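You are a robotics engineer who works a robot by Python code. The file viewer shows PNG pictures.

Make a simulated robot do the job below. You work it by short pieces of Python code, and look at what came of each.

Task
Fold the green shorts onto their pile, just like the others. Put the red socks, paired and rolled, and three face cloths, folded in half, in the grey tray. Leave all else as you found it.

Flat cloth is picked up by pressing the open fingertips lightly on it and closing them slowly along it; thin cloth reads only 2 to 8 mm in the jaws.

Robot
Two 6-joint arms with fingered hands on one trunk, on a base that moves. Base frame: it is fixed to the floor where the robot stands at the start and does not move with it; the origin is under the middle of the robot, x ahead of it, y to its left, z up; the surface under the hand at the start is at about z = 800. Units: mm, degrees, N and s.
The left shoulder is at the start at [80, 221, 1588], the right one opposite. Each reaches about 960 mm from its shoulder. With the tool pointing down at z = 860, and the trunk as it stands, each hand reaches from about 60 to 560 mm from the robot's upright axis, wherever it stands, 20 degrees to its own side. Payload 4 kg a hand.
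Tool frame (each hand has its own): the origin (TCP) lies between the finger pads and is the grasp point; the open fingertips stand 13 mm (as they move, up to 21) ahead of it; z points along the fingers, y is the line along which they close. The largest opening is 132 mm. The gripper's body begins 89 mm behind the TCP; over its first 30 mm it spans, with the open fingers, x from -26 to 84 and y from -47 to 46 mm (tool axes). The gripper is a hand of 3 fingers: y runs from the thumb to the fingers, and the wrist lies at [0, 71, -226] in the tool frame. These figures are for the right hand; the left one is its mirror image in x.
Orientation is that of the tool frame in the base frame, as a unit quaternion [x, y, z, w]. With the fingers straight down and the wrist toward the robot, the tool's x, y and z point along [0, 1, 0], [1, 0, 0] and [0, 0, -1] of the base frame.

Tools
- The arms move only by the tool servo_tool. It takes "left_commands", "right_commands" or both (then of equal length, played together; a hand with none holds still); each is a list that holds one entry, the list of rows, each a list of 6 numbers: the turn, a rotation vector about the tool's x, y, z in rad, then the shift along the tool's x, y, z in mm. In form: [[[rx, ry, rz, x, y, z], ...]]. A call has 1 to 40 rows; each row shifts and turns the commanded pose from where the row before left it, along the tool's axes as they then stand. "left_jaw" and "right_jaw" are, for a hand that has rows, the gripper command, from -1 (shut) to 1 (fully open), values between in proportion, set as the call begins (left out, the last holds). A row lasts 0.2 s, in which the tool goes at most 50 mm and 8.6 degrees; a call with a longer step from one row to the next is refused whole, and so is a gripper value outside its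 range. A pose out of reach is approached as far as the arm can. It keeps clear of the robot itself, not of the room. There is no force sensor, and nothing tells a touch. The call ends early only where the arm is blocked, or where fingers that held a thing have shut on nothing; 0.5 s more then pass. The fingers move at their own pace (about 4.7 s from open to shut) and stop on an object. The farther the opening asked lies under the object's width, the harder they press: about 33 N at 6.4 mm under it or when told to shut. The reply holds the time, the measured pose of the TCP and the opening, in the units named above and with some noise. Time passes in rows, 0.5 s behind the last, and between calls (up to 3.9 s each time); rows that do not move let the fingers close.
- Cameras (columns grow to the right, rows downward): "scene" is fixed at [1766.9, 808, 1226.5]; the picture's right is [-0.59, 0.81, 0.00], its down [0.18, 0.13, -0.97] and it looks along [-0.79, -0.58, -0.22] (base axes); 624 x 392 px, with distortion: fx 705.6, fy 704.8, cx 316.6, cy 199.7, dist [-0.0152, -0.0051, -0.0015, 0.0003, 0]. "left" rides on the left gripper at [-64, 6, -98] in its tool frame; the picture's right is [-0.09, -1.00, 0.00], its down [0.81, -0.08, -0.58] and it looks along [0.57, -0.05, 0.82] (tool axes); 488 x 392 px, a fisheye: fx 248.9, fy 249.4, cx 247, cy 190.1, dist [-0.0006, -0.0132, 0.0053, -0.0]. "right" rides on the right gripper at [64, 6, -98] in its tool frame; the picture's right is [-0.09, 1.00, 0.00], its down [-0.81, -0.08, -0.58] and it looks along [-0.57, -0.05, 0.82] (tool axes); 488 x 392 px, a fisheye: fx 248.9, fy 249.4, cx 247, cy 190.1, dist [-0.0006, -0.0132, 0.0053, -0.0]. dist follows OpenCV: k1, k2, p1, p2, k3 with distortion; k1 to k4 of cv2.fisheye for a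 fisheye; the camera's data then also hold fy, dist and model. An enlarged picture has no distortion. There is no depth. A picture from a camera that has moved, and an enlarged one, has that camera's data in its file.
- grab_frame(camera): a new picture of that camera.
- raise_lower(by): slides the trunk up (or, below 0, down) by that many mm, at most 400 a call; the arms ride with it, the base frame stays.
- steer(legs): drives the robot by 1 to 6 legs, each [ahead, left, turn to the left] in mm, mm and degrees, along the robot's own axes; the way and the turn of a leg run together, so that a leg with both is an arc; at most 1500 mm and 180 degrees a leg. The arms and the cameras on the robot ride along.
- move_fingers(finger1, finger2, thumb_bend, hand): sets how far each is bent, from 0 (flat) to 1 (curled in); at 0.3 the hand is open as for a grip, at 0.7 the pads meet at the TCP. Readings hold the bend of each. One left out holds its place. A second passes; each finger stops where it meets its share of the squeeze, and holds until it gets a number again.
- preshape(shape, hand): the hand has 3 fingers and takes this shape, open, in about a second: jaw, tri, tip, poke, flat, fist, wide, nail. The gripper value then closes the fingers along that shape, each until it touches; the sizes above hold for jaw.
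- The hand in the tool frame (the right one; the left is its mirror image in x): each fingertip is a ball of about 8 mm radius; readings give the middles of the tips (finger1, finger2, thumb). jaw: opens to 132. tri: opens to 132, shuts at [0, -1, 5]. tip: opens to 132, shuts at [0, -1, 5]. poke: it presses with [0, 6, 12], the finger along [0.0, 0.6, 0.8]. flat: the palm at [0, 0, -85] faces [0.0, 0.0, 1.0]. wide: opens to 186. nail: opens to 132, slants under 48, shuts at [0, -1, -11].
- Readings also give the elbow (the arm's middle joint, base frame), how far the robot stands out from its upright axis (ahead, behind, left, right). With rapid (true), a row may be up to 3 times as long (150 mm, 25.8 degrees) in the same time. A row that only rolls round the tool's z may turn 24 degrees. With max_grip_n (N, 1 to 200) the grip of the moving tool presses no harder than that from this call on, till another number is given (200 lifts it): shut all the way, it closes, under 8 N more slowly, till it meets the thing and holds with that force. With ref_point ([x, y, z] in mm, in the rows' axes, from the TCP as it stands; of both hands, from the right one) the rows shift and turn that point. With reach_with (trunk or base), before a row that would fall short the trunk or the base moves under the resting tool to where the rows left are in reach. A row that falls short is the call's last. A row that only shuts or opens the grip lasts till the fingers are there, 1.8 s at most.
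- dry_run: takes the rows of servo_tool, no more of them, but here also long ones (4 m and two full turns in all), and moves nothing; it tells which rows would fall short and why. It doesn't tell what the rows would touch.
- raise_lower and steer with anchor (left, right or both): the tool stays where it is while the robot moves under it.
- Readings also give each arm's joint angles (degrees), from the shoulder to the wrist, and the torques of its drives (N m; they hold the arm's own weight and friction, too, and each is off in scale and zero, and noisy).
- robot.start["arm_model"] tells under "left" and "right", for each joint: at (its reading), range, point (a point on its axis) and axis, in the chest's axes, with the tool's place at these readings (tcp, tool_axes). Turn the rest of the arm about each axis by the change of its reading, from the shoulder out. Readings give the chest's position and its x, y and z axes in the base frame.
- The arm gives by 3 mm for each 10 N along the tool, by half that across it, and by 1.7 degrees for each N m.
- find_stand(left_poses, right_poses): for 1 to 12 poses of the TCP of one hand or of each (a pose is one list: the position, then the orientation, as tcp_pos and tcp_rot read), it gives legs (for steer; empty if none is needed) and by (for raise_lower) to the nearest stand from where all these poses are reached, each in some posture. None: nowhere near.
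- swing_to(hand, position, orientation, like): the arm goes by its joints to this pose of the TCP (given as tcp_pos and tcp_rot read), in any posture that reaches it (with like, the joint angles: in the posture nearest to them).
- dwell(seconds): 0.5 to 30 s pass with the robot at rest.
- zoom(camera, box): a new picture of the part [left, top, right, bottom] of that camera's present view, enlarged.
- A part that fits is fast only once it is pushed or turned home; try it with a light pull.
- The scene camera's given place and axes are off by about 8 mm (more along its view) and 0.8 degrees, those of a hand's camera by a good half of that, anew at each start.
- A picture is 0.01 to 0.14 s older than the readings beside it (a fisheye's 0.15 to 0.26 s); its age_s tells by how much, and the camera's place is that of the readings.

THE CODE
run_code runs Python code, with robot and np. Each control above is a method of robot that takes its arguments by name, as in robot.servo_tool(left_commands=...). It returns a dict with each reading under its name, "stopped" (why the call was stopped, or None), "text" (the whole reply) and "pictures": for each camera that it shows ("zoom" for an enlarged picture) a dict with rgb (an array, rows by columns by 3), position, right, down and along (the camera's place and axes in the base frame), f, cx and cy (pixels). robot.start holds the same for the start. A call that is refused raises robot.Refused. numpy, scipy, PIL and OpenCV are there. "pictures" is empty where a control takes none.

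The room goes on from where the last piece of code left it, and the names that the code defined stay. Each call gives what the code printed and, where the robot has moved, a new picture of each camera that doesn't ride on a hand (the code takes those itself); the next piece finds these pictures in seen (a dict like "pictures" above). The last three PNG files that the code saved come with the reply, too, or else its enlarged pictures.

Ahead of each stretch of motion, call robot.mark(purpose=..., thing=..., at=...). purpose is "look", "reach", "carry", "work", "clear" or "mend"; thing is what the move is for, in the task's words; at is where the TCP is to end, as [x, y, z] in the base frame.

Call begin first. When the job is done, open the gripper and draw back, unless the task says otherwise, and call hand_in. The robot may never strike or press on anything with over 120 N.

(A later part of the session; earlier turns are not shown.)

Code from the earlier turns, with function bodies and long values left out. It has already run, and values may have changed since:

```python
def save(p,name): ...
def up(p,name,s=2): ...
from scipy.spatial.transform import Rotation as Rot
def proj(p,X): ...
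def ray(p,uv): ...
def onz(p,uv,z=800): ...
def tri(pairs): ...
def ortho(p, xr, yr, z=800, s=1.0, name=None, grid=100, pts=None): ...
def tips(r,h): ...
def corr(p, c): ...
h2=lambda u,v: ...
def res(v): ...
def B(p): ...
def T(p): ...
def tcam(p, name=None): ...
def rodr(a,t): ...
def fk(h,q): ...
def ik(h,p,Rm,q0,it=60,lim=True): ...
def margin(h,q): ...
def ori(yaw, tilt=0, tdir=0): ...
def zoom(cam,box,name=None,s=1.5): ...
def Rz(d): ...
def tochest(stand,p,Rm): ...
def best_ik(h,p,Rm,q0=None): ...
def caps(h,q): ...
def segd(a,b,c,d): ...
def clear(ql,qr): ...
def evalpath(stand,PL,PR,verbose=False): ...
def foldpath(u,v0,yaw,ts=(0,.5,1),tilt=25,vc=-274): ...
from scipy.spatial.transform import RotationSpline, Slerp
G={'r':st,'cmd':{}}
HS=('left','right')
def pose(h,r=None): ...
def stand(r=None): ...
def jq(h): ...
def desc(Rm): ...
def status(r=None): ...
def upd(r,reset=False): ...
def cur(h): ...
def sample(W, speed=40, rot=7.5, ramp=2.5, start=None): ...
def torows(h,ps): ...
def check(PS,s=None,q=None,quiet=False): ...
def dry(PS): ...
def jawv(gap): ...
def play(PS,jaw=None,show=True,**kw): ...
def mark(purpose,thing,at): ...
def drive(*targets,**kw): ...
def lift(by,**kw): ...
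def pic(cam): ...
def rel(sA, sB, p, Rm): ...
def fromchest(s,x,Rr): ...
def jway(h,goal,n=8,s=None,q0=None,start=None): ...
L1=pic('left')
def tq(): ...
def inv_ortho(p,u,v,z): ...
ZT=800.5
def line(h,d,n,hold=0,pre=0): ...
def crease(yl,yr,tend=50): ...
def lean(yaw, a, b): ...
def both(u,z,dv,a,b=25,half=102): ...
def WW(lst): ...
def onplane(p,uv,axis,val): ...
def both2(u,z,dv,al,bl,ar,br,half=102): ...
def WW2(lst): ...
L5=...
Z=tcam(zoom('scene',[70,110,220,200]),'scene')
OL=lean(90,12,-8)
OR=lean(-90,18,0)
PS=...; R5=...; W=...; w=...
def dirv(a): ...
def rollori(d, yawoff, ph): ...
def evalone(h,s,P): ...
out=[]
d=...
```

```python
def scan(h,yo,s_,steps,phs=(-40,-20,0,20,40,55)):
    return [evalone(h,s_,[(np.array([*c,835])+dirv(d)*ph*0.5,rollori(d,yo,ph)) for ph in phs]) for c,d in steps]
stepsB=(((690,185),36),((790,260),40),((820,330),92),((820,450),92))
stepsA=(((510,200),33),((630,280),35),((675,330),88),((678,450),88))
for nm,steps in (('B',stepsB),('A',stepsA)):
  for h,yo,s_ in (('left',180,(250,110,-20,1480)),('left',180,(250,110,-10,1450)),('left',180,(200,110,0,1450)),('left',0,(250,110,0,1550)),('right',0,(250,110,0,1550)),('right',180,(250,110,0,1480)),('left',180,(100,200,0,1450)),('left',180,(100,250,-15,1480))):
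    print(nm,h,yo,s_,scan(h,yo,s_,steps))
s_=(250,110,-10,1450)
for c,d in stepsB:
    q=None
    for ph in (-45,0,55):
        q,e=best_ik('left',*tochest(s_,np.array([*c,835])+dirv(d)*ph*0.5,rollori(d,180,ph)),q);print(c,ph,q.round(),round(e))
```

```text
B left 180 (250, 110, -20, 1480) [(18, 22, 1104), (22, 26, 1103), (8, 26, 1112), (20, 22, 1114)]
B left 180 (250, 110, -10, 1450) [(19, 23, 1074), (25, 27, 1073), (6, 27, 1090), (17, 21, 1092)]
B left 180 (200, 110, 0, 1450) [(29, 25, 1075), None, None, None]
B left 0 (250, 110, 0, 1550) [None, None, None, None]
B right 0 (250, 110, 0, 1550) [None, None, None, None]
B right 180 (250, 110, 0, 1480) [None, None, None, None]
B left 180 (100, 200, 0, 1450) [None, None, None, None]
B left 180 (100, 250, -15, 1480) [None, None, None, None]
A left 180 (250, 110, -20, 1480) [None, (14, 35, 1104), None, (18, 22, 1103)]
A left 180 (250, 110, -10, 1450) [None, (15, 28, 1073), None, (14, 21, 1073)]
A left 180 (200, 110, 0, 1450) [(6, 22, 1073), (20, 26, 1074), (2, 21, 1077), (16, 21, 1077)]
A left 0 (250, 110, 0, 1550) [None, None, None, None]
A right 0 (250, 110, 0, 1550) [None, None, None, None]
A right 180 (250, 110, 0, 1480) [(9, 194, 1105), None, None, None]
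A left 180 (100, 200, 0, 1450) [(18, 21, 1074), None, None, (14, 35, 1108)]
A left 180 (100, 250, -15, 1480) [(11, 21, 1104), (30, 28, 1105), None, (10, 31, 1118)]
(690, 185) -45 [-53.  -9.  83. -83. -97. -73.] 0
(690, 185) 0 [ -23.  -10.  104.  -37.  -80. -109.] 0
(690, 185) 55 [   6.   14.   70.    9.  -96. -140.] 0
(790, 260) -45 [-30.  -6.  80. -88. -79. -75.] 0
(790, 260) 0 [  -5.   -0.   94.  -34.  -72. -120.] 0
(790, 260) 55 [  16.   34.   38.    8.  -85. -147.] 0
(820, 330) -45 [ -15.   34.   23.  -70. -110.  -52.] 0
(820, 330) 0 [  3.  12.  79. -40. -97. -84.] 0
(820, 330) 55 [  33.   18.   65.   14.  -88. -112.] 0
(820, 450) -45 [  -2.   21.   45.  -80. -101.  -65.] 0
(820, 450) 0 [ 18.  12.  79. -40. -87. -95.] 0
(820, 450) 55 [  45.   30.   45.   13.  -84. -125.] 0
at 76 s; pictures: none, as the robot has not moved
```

```python
SS=(250,110,-15,1465)
PLs=[([680,470,z],ori(-92)) for z in (930,815)]+[([750,465,950],ori(-90)),([870,460,930],ori(-88)),([822,455,825],ori(-88))]
PRs=[([505,198,z],ori(-147)) for z in (930,815)]+[([590,195,950],ori(-145)),([735,190,930],ori(-143)),([685,187,825],ori(-143))]
print(evalpath(SS,PLs,PRs,True))
W={'left':jway('left',rel(stand(),SS,[700,440,930],ori(-92))),'right':jway('right',rel(stand(),SS,[540,190,930],ori(-147)))}
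for h in W: print([(p.round().tolist(),tuple(float(x) for x in desc(Rm))) for p,Rm in W[h]])
PS=sample(W);check(PS);d=dry(PS)
```

```text
0 [  33.  -10.  118.  -37.  -91. -116.] 0 [ -73.   -7.  114.  -17.  -71. -155.] 0 clear 43 elbow z 1089
1 [  33.  -11.   99.  -39.  -76. -105.] 0 [ -73.   -7.   95.  -20.  -53. -148.] 0 clear 55 elbow z 1089
2 [  29.    1.  110.  -39.  -97. -114.] 0 [ -62.    1.  109.   -8.  -71. -168.] 0 clear 60 elbow z 1091
3 [  25.   18.   84.  -40.  -94. -104.] 0 [-49.  17.  85.   3. -63. 172.] 23 clear 88 elbow z 1119
4 [ 25.  11.  77. -40. -83. -95.] 0 [-52.  11.  77.   0. -47. 172.] 42 clear 99 elbow z 1104
[   0.    42.7   42.2 1088.6]
[([643.0, -530.0, 986.0], (72.7, 35.9, 6.0)), ([702.0, -466.0, 1016.0], (50.8, 53.0, 8.0)), ([735.0, -410.0, 1041.0], (24.0, 63.2, 4.0)), ([744.0, -357.0, 1049.0], (-5.0, 64.4, -2.0)), ([729.0, -301.0, 1041.0], (-31.4, 56.6, -7.0)), ([687.0, -239.0, 1025.0], (-52.0, 41.7, -9.0)), ([618.0, -174.0, 1013.0], (-66.7, 22.1, -8.0)), ([527.0, -117.0, 1019.0], (-76.9, 0.0, 0.0))]
[([634.0, -829.0, 985.0], (-56.0, 40.9, 5.0)), ([673.0, -743.0, 1010.0], (-17.1, 54.0, 21.0)), ([671.0, -639.0, 1029.0], (26.4, 61.6, 44.0)), ([630.0, -544.0, 1037.0], (72.4, 61.8, 69.0)), ([566.0, -477.0, 1031.0], (117.2, 54.5, 93.0)), ([503.0, -440.0, 1019.0], (158.2, 40.6, 117.0)), ([461.0, -422.0, 1011.0], (-165.1, 21.9, 138.0)), ([438.0, -400.0, 1019.0], (-131.9, 0.0, 0.0))]
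check 45 rows {'err': 0.3, 'marg': 11.9, 'clear': 51.1, 'jump': 5.7, 'elbz': 1177.2} [] {'left': [27.0, -8.0, 116.0, -39.0, -95.0, -112.0], 'right': [-68.0, -5.0, 112.0, -13.0, -70.0, -160.0]}
dry: every row is in reach
left fingertips at the last pose, as now bent (base frame): [[524.0, -326.0, 1008.0], [547.0, -324.0, 1013.0], [533.0, -294.0, 1008.0]]
right fingertips at the last pose, as now bent (base frame): [[312.0, -536.0, 1006.0], [309.0, -513.0, 1011.0], [341.0, -519.0, 1005.0]]
at 76 s; pictures: scene
```

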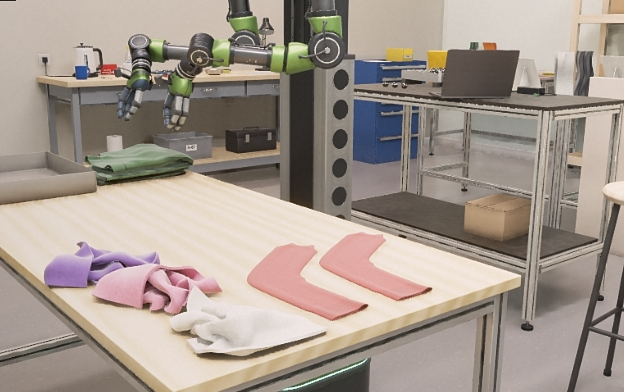

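```python
for zc_ in (1465,1520,1560):
  for hd in (-15,-5):
    for yr in (-110,-100,33,50,70):
        s_=(250,110,hd,zc_)
        PLs=[([680,470,z],ori(-92)) for z in (910,815)]+[([750,465,920],ori(-90)),([860,460,900],ori(-88)),([822,455,825],ori(-88))]
        PRs=[([505,185,z],ori(yr)) for z in (910,815)]+[([590,180,920],ori(yr+2)),([725,178,900],ori(yr+4)),([685,175,825],ori(yr+4))]
        w=evalpath(s_,PLs,PRs)
        if w[2]<1: print(zc_,hd,yr,w)
```

```text
1465 -15 -110 [  14.2   63.9    0.3 1089.1]
1465 -15 -100 [  21.8   63.9    0.3 1088.9]
1465 -5 -110 [   9.1   82.6    0.3 1088.3]
1465 -5 -100 [  19.9   82.6    0.3 1088.3]
1520 -15 -110 [  17.    82.1    0.3 1143.7]
1520 -15 -100 [  28.9   82.5    0.3 1143.6]
1520 -5 -110 [  11.3   98.3    0.3 1143.3]
1520 -5 -100 [  25.1   98.3    0.3 1143.3]
1560 -15 -110 [  19.3   95.3    0.3 1183.3]
1560 -15 -100 [  33.1   96.3    0.3 1183.3]
1560 -5 -110 [  13.1  111.2    0.3 1183.3]
1560 -5 -100 [  27.9  111.9    0.3 1183.3]
at 76 s; pictures: none, as the robot has not moved
```

```python
SS=(250,110,-15,stand()[3])
mark('reach','red socks',[680,470,815])
gl=rel(stand(),SS,[700,440,965],ori(-92));gr=rel(stand(),SS,[560,180,965],ori(-110))
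p,Rm=cur('right')
W={'left':jway('left',gl),'right':jway('right',gr)}
PS=sample(W,speed=45,rot=8.2);w,_=check(PS);d=dry(PS)
print(min(p[2] for h in HS for p,_ in PS[h]),[tuple(float(x) for x in desc(Rm)) for p,Rm in W['right']])
W['right']=[(p+(gr[0]-p)*t,Slerp([0,1],Rot.from_matrix([Rm,gr[1]]))(t).as_matrix()) for t in np.linspace(0,1,9)[1:]]
PS=sample(W,speed=45,rot=8.2);w,_=check(PS);d=dry(PS)
```

```text
check 28 rows {'err': 0.2, 'marg': 13.3, 'clear': 81.1, 'jump': 9.3, 'elbz': 1177.2} [] {'left': [27.0, -9.0, 108.0, -39.0, -88.0, -106.0], 'right': [-57.0, -4.0, 103.0, 20.0, -63.0, 148.0]}
dry: every row is in reach
left fingertips at the last pose, as now bent (base frame): [[465.0, -267.0, 960.0], [489.0, -268.0, 959.0], [478.0, -237.0, 961.0]]
right fingertips at the last pose, as now bent (base frame): [[342.0, -531.0, 961.0], [320.0, -523.0, 961.0], [342.0, -498.0, 962.0]]
949.2305037419513 [(-90.3, 18.8, -4.0), (-90.9, 14.1, -12.0), (-91.7, 11.1, -24.0), (-92.6, 9.4, -37.0), (-93.6, 8.1, -46.0), (-94.4, 6.4, -51.0), (-94.9, 3.8, -52.0), (-94.9, 0.0, 0.0)]
check 28 rows {'err': 0.3, 'marg': 13.3, 'clear': 81.0, 'jump': 9.3, 'elbz': 1177.2} [] {'left': [27.0, -9.0, 108.0, -39.0, -88.0, -106.0], 'right': [-57.0, -4.0, 103.0, 20.0, -63.0, 148.0]}
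dry: right hand would fall short: row 8 (row 8: the arm would meet the robot's body; short by 12.0 mm and 1.0 degrees; the last pose is in reach with the trunk moved by -250.0 mm; with reach_with the robot looks for a place from which the rows are in reach)
left fingertips at the last pose, as now bent (base frame): [[465.0, -267.0, 960.0], [489.0, -268.0, 959.0], [478.0, -237.0, 961.0]]
right fingertips at the last pose, as now bent (base frame): [[342.0, -531.0, 960.0], [320.0, -523.0, 961.0], [342.0, -498.0, 962.0]]
at 76 s; pictures: scene
```

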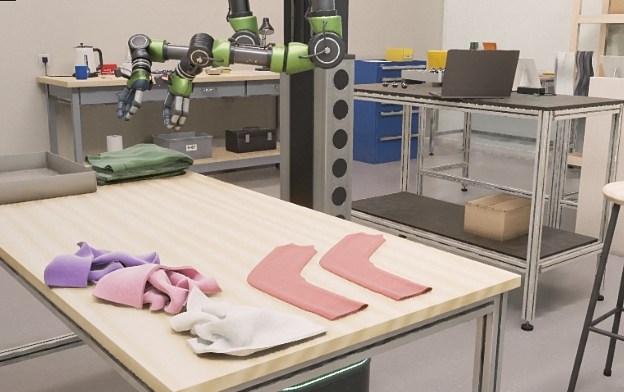

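```python
W={'left':jway('left',gl),'right':jway('right',gr)}
PS=sample(W,speed=45,rot=8.2)
play(PS,jaw={'left':42,'right':42})
drive(SS[:3])
print(G['r']['stands out'])
L5=pic('left');R5=pic('right')
ortho(L5,(420,1150),(-100,600),z=ZT+4,s=1.3,name='a.png',grid=50)
ortho(R5,(420,900),(-100,600),z=ZT+4,s=1.3,name='b.png',grid=50)
```

```text
t 82.8 stopped None stand [ 179.1 -552.9    0.1 1553.6]
  left [ 527.5 -117.6  965.2] ori -76.7 0.1 -166 gap 41.4 q [  27.   -9.  108.  -39.  -88. -106.] tipz [960.5 960.  961.2]
  right [ 460.4 -405.9  965.8] ori -94.7 0.0 0 gap 41.4 q [-57.  -4. 103.  20. -64. 149.] tipz [960.7 960.6 961.3]
t 87.4 stopped None stand [ 251.7  121.9  -15.3 1553.6]
  left [706.  448.1 964.7] ori -92.4 0.1 -174 gap 41.4 q [  27.   -9.  108.  -39.  -88. -106.] tipz [960.  959.5 960.7]
  right [563.5 188.4 965.6] ori -110.4 0.0 0 gap 41.4 q [-57.  -4. 103.  20. -64. 149.] tipz [960.5 960.4 961.1]
[420.0, 290.0, 510.0, 320.0]
at 87 s; pictures: scene, a.png, b.png
```

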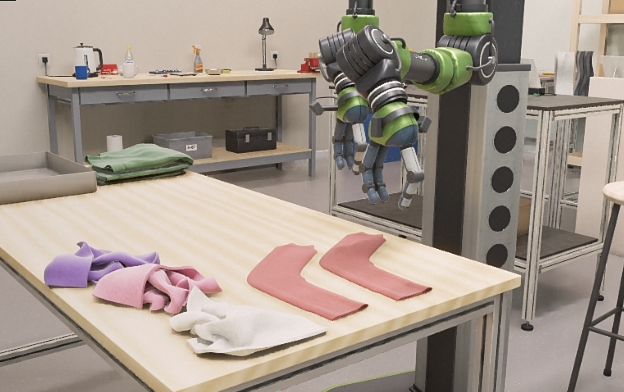

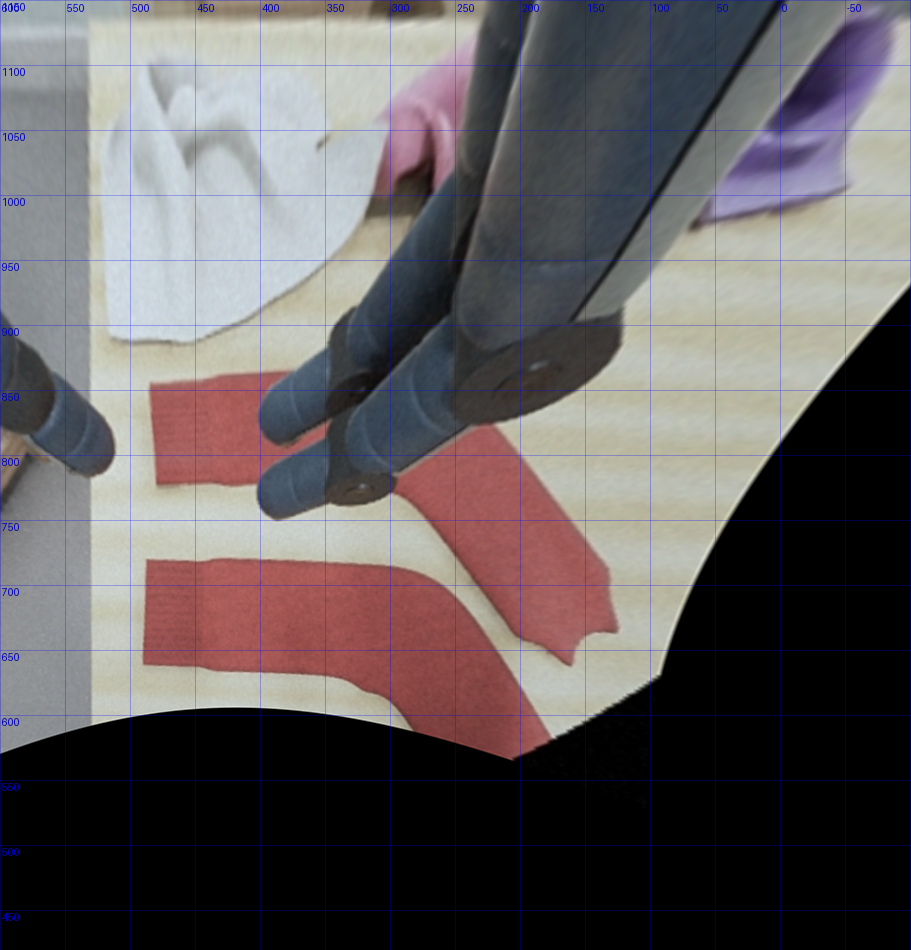

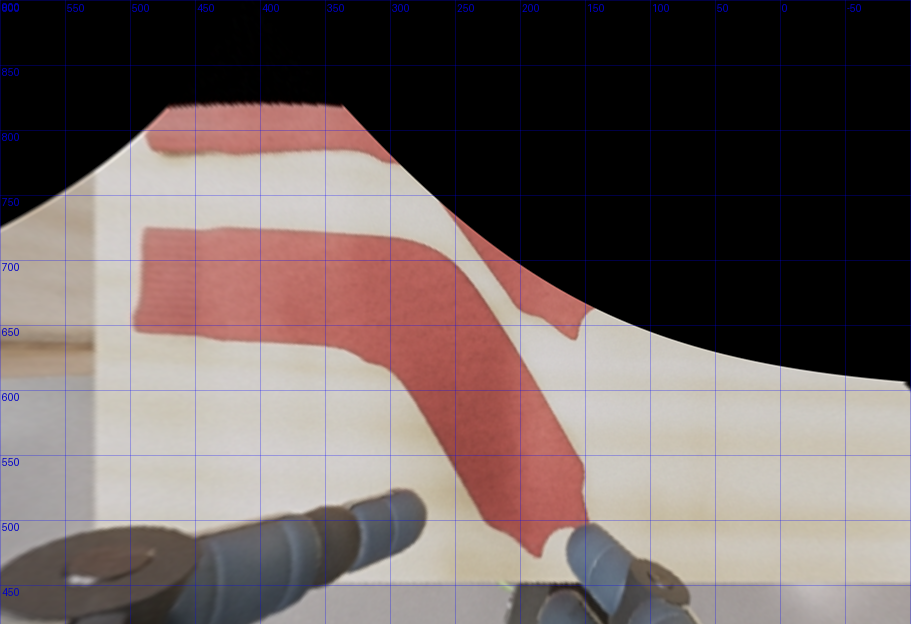

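```python
def scoop_ori(inward,outer,thick,gap):
    # inward: heading from the edge into the cloth; outer: 'thumb' or 'fingers' stands outside on the table
    span=gap+16; yaw=inward if outer=='thumb' else inward+180
    t=np.degrees(np.arctan((thick+(1.4 if outer=='thumb' else -1.4))/span))
    z=801+8+(3.7 if outer=='thumb' else 5.1)+span/2*np.sin(np.radians(t))
    return ori(yaw,t,inward),z
def scoop_down(spec,via=None,press=2.3,speed=30,run=True):
    # spec: {hand:(edge point, inward heading, outer, thick, gap, outside distance)}
    W={}
    for h,(e,inw,outer,thick,gap,od) in spec.items():
        O,z=scoop_ori(inw,outer,thick,gap); c=np.array([e[0],e[1],0.])+dirv(inw)*((gap+16)/2-od)
        W[h]=list((via or {}).get(h,[]))+[(c+[0,0,z+45],O),(c+[0,0,z+13],O)]
    PS=sample(W,speed=speed)
    for h in PS: PS[h]+=[(PS[h][-1][0]+[0,0,-d],PS[h][-1][1]) for d in (6,11,13+press)]
    w,_=check(PS)
    if run and w['err']<3: play(PS,jaw={h:spec[h][4] for h in spec}); return True
    return False
def scoop_close(spec,frac=0.85,show=True):
    n=max(int(np.ceil(s_[4]/5.6)) for s_ in spec.values())
    PS={h:line(h,dirv(s_[1])*s_[4]/2*frac+[0,0,-0.5],n,3) for h,s_ in spec.items()}
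    play(PS,jaw={h:0 for h in spec},show=show)
def shots(box=None):
    global L5,R5,Z
    L5=pic('left');R5=pic('right');up(L5,'l.png');up(R5,'r.png')
    if box: Z=tcam(zoom('scene',box,'z1.png',2),'scene')
spec={'left':((680,489),-91,'thumb',5,42,13),'right':((516,149),78,'fingers',5,42,14)}
if scoop_down(spec):
    tq();scoop_close(spec);shots([230,170,460,330])
```

```text
check 11 rows {'err': 0.1, 'marg': 24.5, 'clear': 86.4, 'jump': 5.8, 'elbz': 1176.9} [] {'left': [36.0, -7.0, 80.0, -35.0, -64.0, -99.0], 'right': [-55.0, -8.0, 79.0, 39.0, -42.0, 119.0]}
t 90.5 stopped None stand [ 251.7  121.9  -15.3 1553.7]
  left [679.7 472.8 817.2] ori -90.9 5.8 -89 gap 41.1 q [  37.   -7.   82.  -35.  -64. -100.] tipz [815.4 814.9 810.4]
  right [518.6 162.6 815.9] ori -102.0 3.4 76 gap 41.8 q [-56.  -8.  80.  38. -42. 120.] tipz [809.1 808.9 813.2]
   left tq [0.42 2.04 2.58 0.35 0.11 0.36] tips [[-11.3, 29.1, 4.7], [11.6, 28.6, 5.2], [-0.8, -28.4, 4.0]] bend [0.58, 0.58, 0.57]
   right tq [-0.33  3.57  7.28  0.33  0.08  0.09] tips [[11.5, 28.5, 5.1], [-13.0, 29.5, 5.2], [0.7, -29.3, 4.5]] bend [0.58, 0.58, 0.58]
t 93.4 stopped None stand [ 251.7  121.9  -15.3 1553.5]
  left [679.7 454.9 815.5] ori -90.9 6.2 -88 gap 0.0 q [ 34.  -8.  82. -35. -66. -97.] tipz [811.3 810.6 812.2]
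  right [523.3 180.2 815.1] ori -102.0 3.6 77 gap 0.0 q [-58.  -6.  78.  38. -41. 122.] tipz [809.1 809.7 811.6]
at 93 s; pictures: scene, l.png, r.png, z1.png
```

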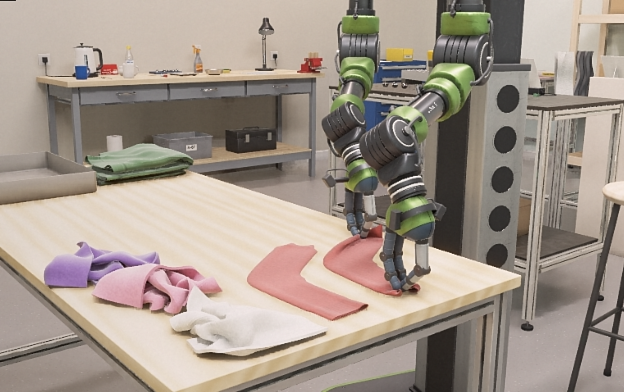

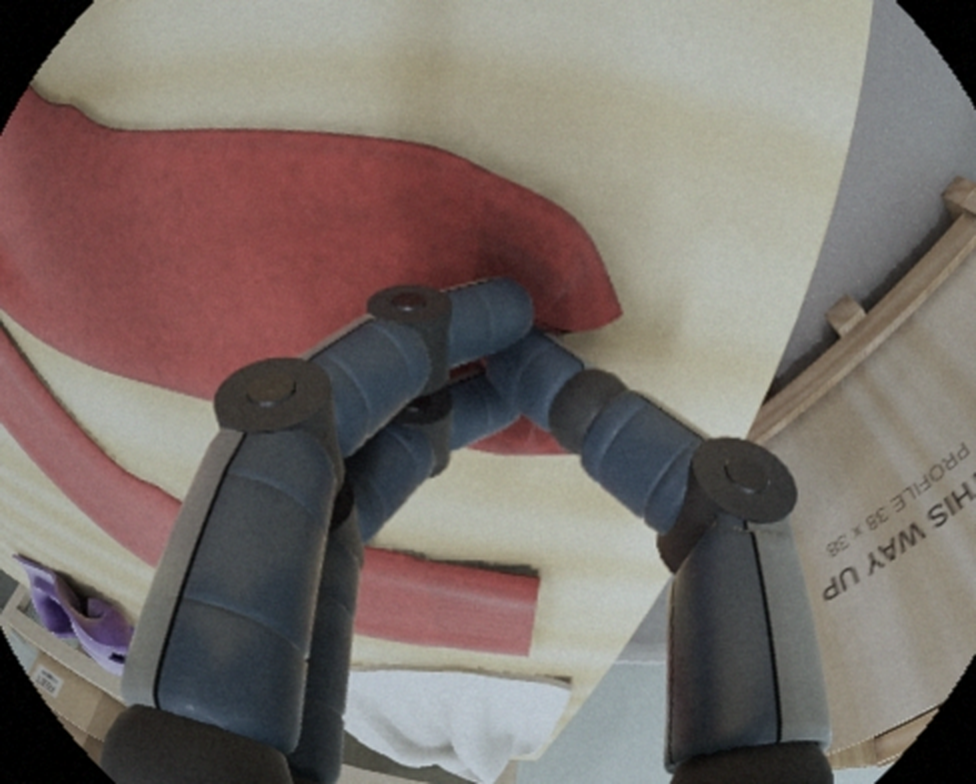

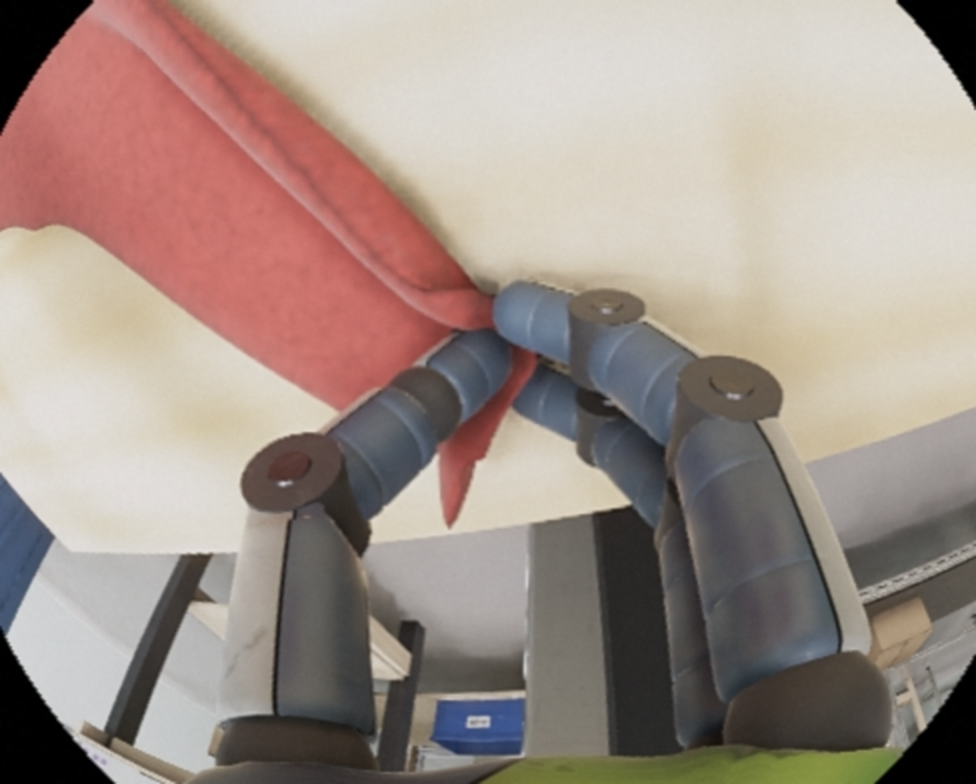

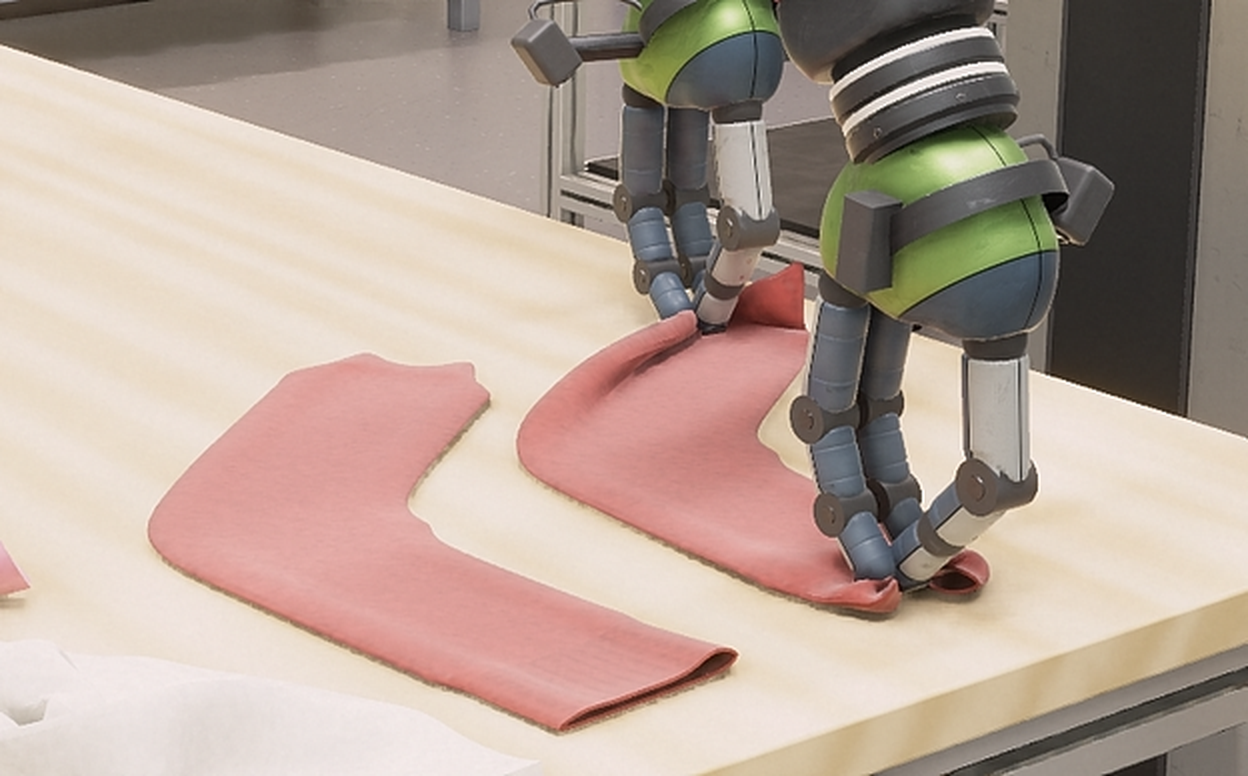

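```python
zoom('left',[190,110,330,250],'z2.png',2)
mark('mend','red socks',[680,445,815])
PS=sample({'left':[([680,455,828],ori(-91,2,-91))]},speed=6,ramp=1)
PS['left']+=[PS['left'][-1]]*4
play(PS,jaw={'left':44});L5=pic('left');up(L5,'l.png')
ortho(L5,(600,800),(350,550),z=ZT+4,s=4,name='a.png',grid=25);
```

```text
t 95.2 stopped None stand [ 251.7  121.9  -15.4 1553.6]
  left [679.6 454.  828.4] ori -90.9 2.0 -93 gap 44.4 q [ 31.  -9.  85. -39. -69. -94.] tipz [824.6 824.2 823.4]
  right [523.4 180.4 815.1] ori -102.0 3.6 77 gap 0.0 q [-58.  -6.  78.  38. -41. 122.] tipz [809.1 808.5 811.9]
at 95 s; pictures: scene, z2.png, l.png, a.png
```

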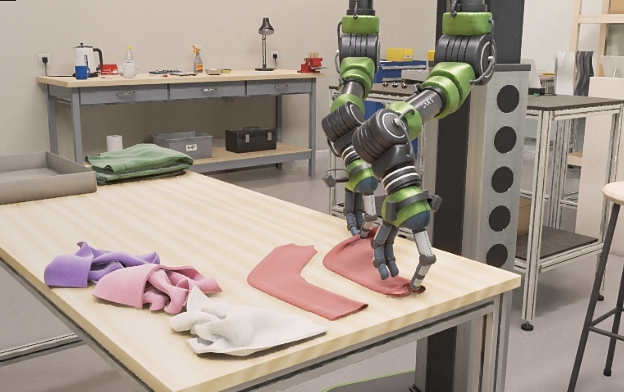

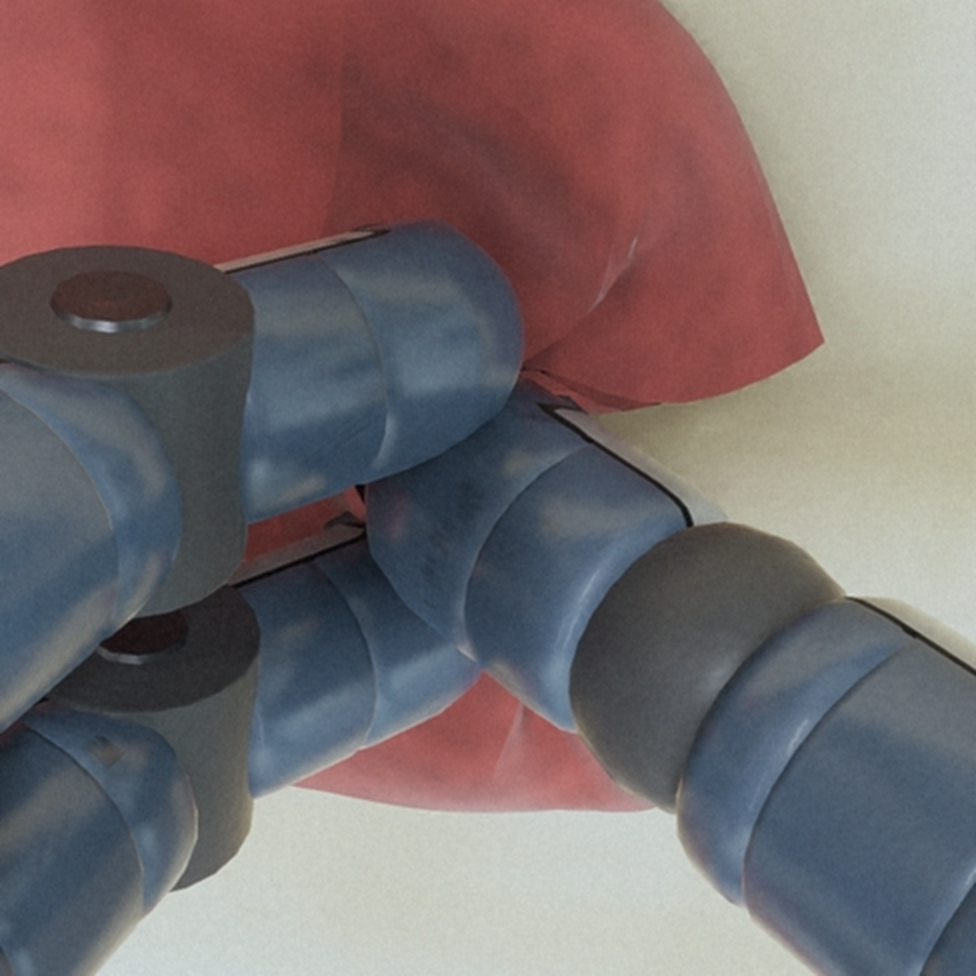

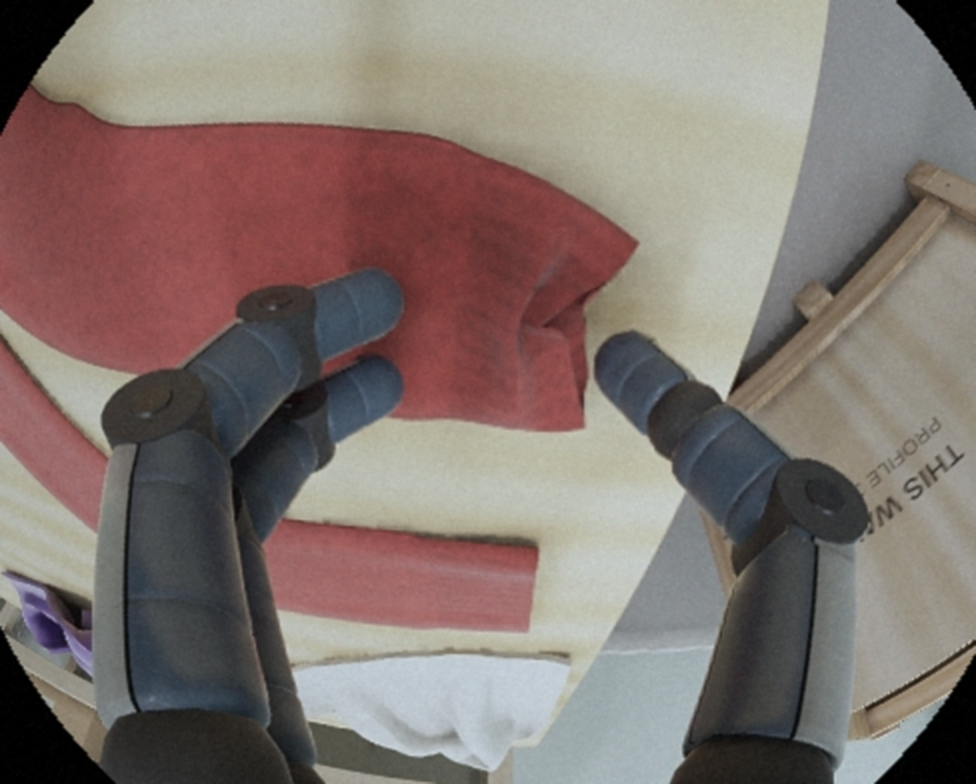

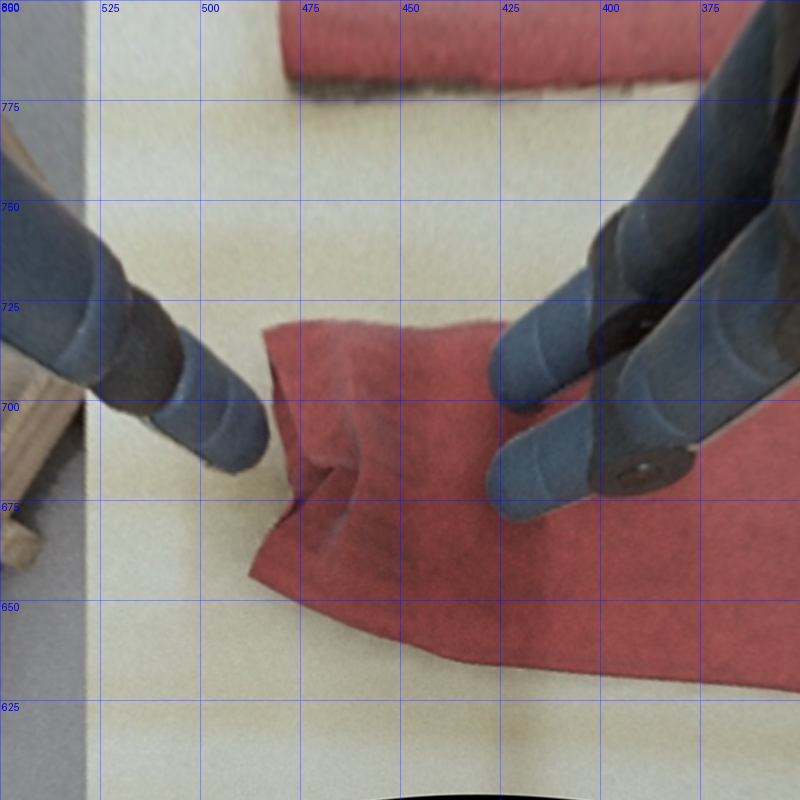

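```python
O=ori(-91,1,-91)
PS=sample({'left':[([677,429,826],O)]},speed=10,ramp=1);PS['left']+=[(np.array([677,429,z]),O) for z in (819,813.5)]
play(PS,jaw={'left':56});tq()
play({'left':line('left',[0,-18,-0.5],10,3)},jaw={'left':0});tq()
shots([230,170,460,330])
```

```text
t 96.9 stopped None stand [ 251.7  121.9  -15.3 1553.7]
  left [676.4 428.2 815.8] ori -90.8 0.9 -97 gap 55.9 q [ 25. -10.  83. -41. -70. -88.] tipz [810.8 811.1 811.2]
  right [523.4 180.3 815.1] ori -102.0 3.6 75 gap 0.0 q [-58.  -6.  78.  38. -41. 122.] tipz [809.1 808.5 811.9]
   left tq [-0.47  3.07  3.15 -0.13  0.08  0.37] tips [[-10.9, 36.5, 5.6], [11.8, 35.5, 5.3], [1.1, -36.6, 4.0]] bend [0.53, 0.53, 0.53]
   right tq [-0.26  4.21  6.94  0.36  0.04  0.03] tips [[12.4, 3.3, 5.8], [-12.1, 6.1, 6.2], [0.0, -7.0, 3.6]] bend [0.72, 0.71, 0.7]
t 100.0 stopped None stand [ 251.7  121.9  -15.4 1553.6]
  left [677.1 410.  816.6] ori -91.0 0.9 -97 gap 0.0 q [ 22. -10.  83. -41. -73. -85.] tipz [811.2 810.7 811.4]
  right [523.4 180.3 815.1] ori -102.0 3.7 75 gap 0.0 q [-58.  -6.  78.  38. -41. 122.] tipz [809.1 808.5 812. ]
   left tq [ 0.77  1.73  2.16 -0.37 -0.12  0.37] tips [[-12.2, 8.4, 5.6], [11.2, 8.0, 6.0], [-0.3, -9.1, 5.1]] bend [0.7, 0.7, 0.7]
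   right tq [-0.15  3.4   7.4   0.14 -0.07  0.06] tips [[12.4, 3.3, 5.8], [-12.1, 6.1, 6.2], [0.0, -7.0, 3.6]] bend [0.72, 0.71, 0.7]
at 100 s; pictures: scene, l.png, r.png, z1.png
```

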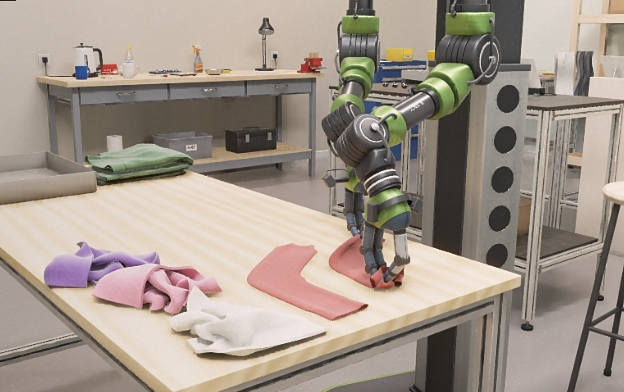

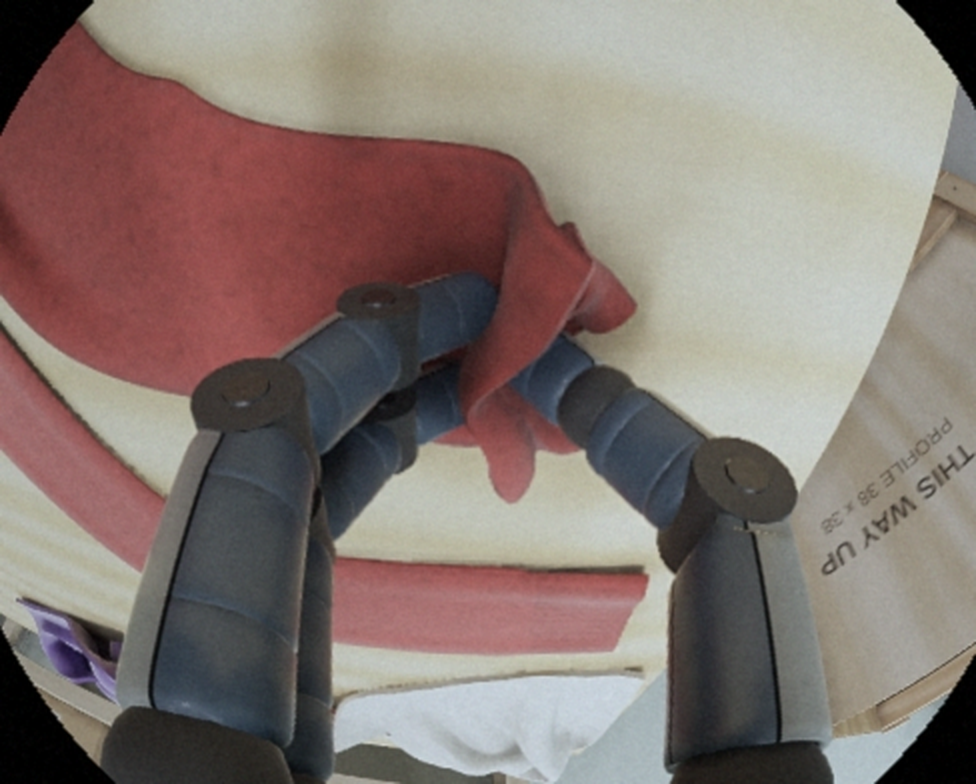

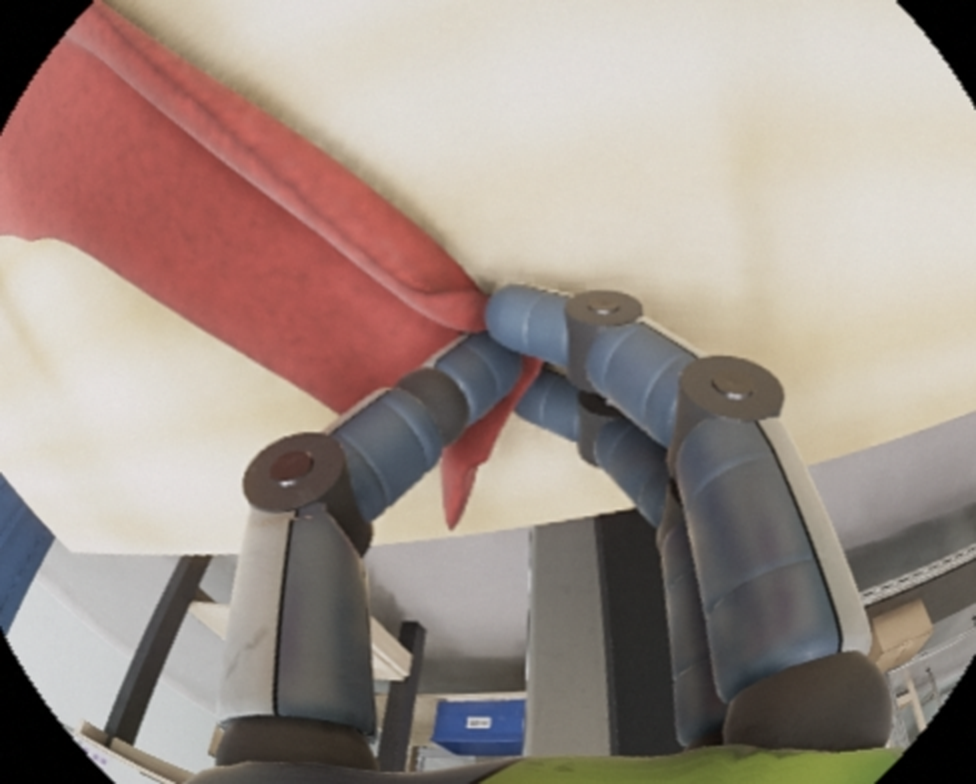

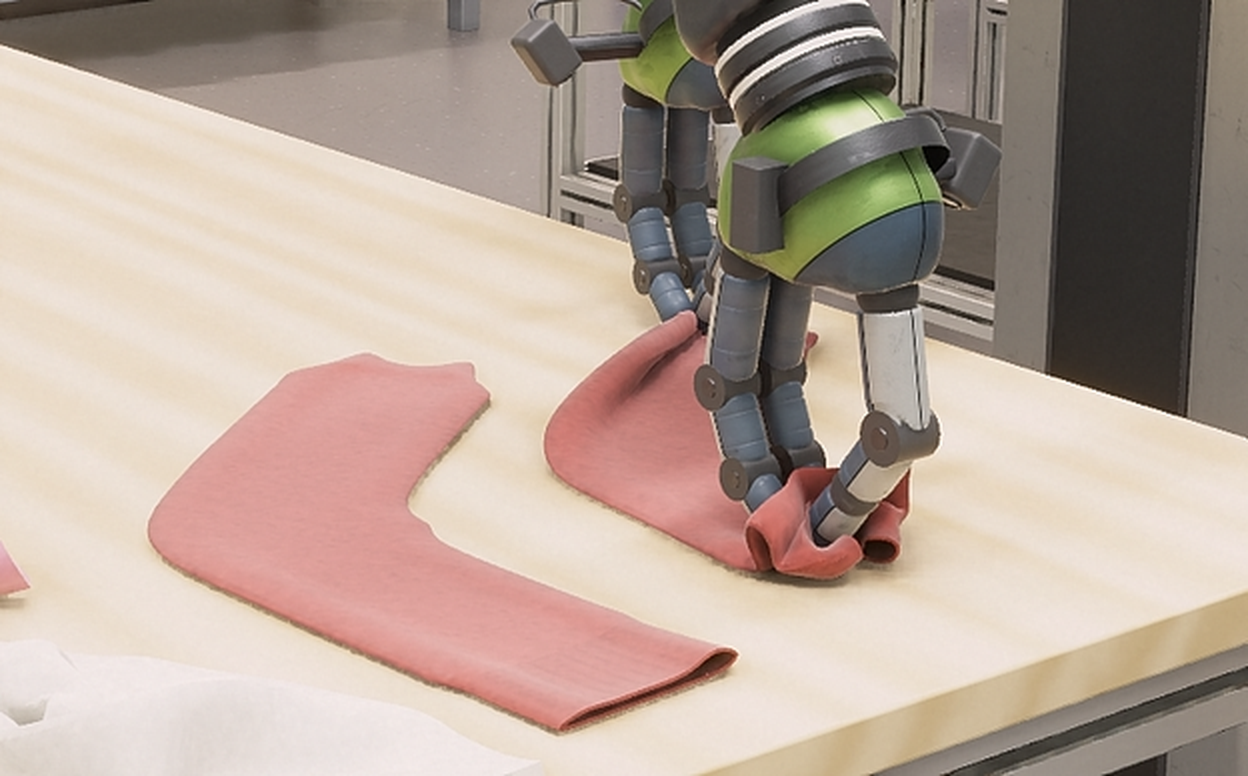

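```python
mark('carry','red socks',[822,396,825])
W={'left':[([682,409,860],ori(-91)),([750,403,905],ori(-88)),([845,396,900],ori(-86))],
   'right':[([528,180,860],ori(-102)),([603,172,905],ori(-99)),([712,160,900],ori(-97))]}
PS=sample(W,speed=25);w,_=check(PS)
if w['err']<3:
    play(PS);shots([200,150,430,330])
```

```text
check 13 rows {'err': 0.1, 'marg': 26.4, 'clear': 92.9, 'jump': 4.8, 'elbz': 1176.9} [] {'left': [17.0, 14.0, 70.0, -40.0, -87.0, -84.0], 'right': [-40.0, 16.0, 66.0, 37.0, -64.0, 111.0]}
t 103.7 stopped None stand [ 251.7  121.9  -15.4 1553.6]
  left [844.9 395.6 900.6] ori -85.8 0.3 -54 gap 0.0 q [ 17.  13.  72. -40. -87. -85.] tipz [895.5 895.9 896.9]
  right [711.7 159.7 900.9] ori -96.9 0.2 94 gap 0.0 q [-41.  16.  68.  37. -64. 112.] tipz [898.2 894.7 897.2]
at 104 s; pictures: scene, l.png, r.png, z1.png
```

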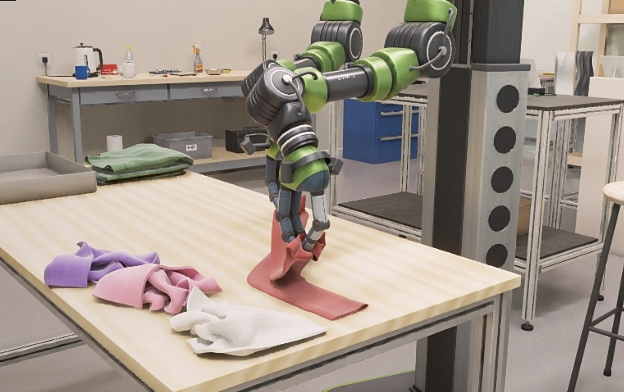

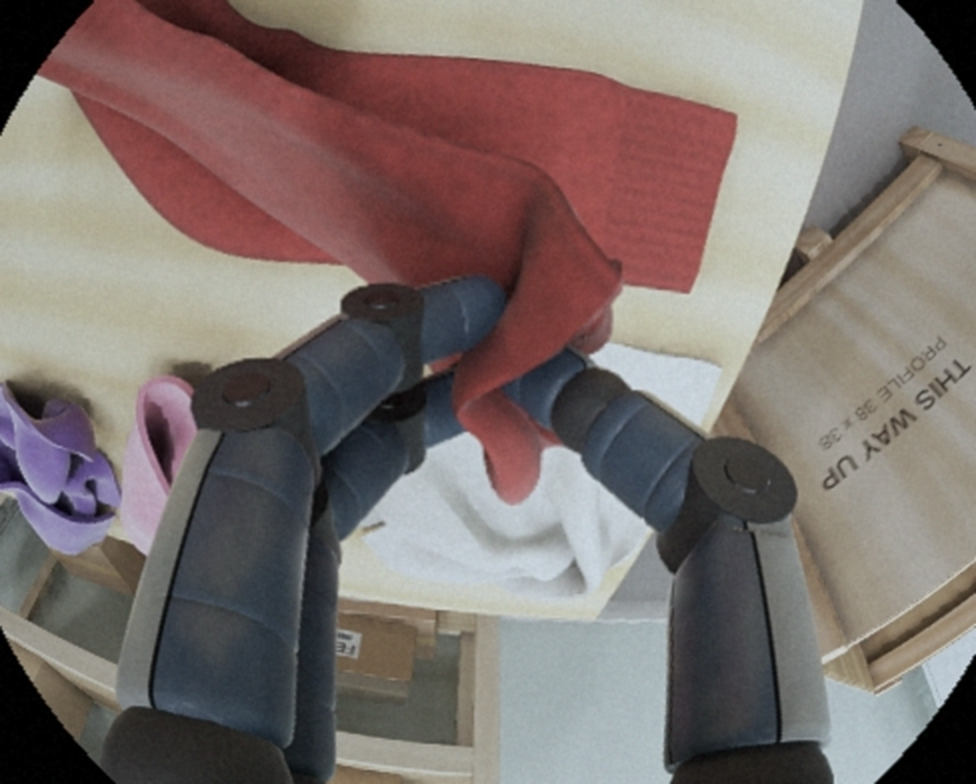

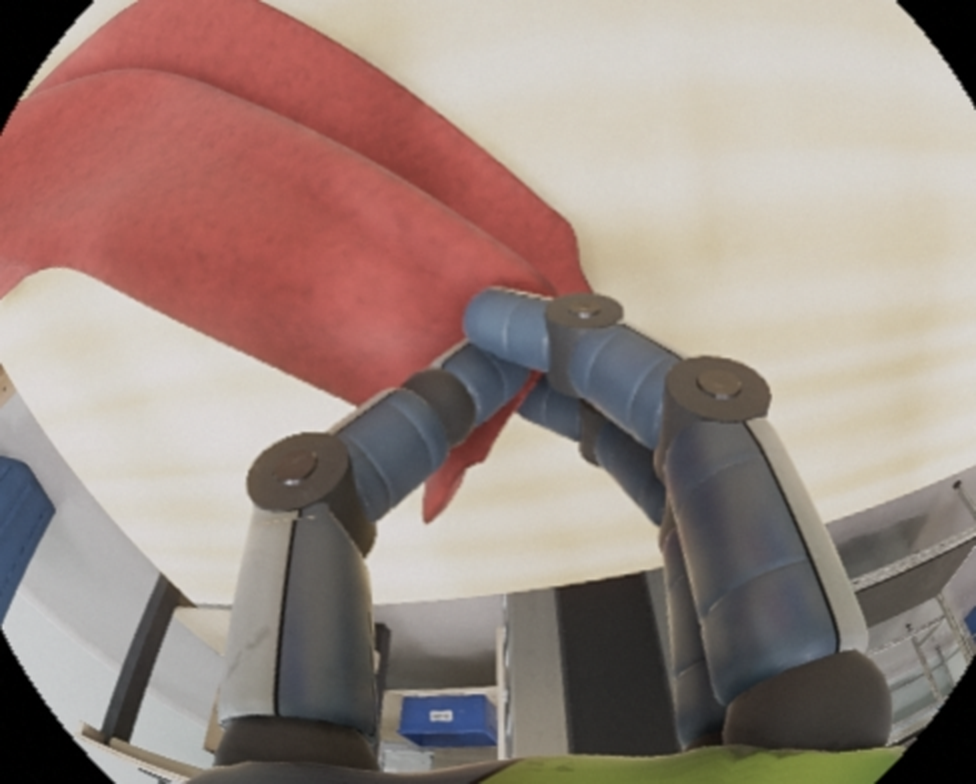

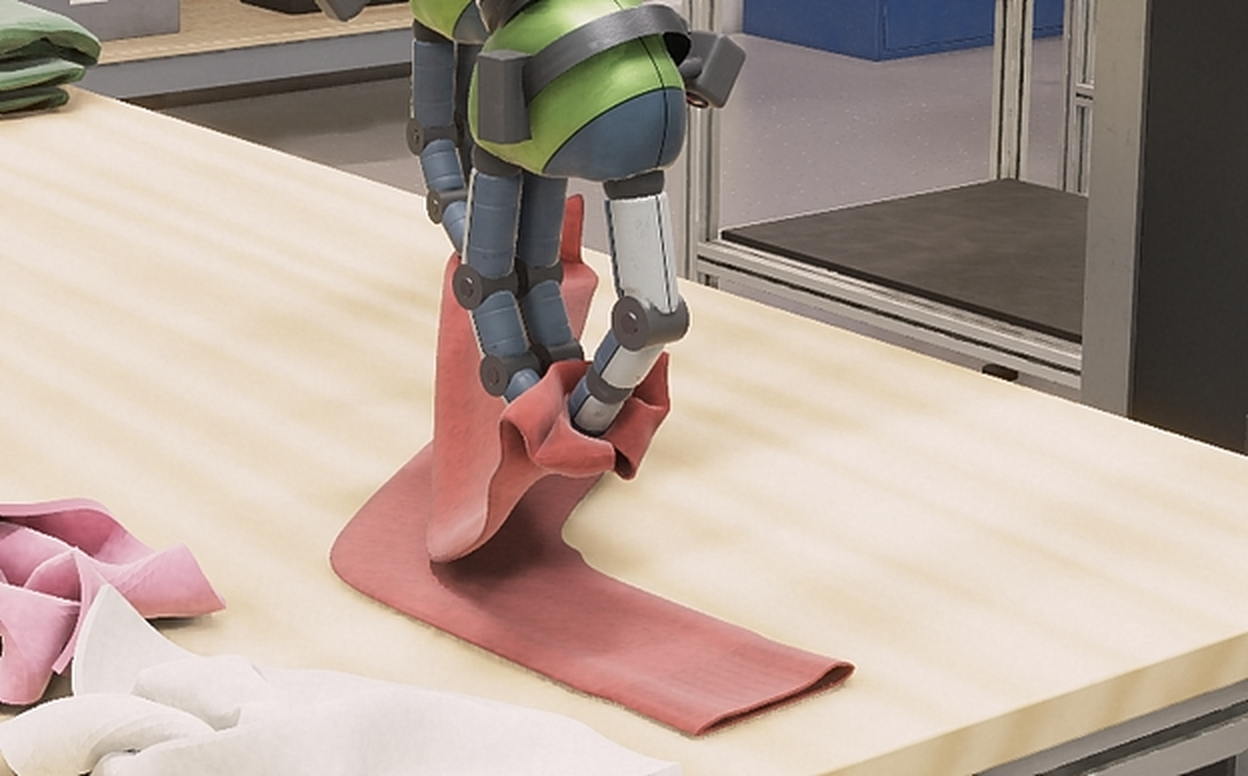

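```python
W={'left':[([882,378,903],ori(-86)),([872,381,878],ori(-86)),([822,396,826],ori(-86))],
   'right':[([749,142,903],ori(-97)),([739,145,878],ori(-97)),([688,159,825],ori(-97))]}
PS=sample(W,speed=16);w,_=check(PS)
if w['err']<3:
    play(PS);shots([200,170,430,330])
    ortho(R5,(580,920),(80,520),z=ZT+6,s=2,name='r.png',grid=50)
```

```text
check 12 rows {'err': 0.3, 'marg': 27.8, 'clear': 105.6, 'jump': 3.4, 'elbz': 1199.8} [] {'left': [17.0, 14.0, 57.0, -41.0, -77.0, -76.0], 'right': [-42.0, 18.0, 52.0, 43.0, -53.0, 102.0]}
t 106.9 stopped None stand [ 251.7  121.9  -15.4 1553.6]
  left [821.7 395.4 826.3] ori -85.8 0.3 -54 gap 0.0 q [ 17.  13.  58. -41. -77. -76.] tipz [821.2 821.6 822.6]
  right [688.3 158.6 825. ] ori -96.9 0.2 94 gap 0.0 q [-42.  17.  53.  42. -53. 102.] tipz [822.3 818.8 821.3]
at 107 s; pictures: scene, l.png, z1.png, r.png
```

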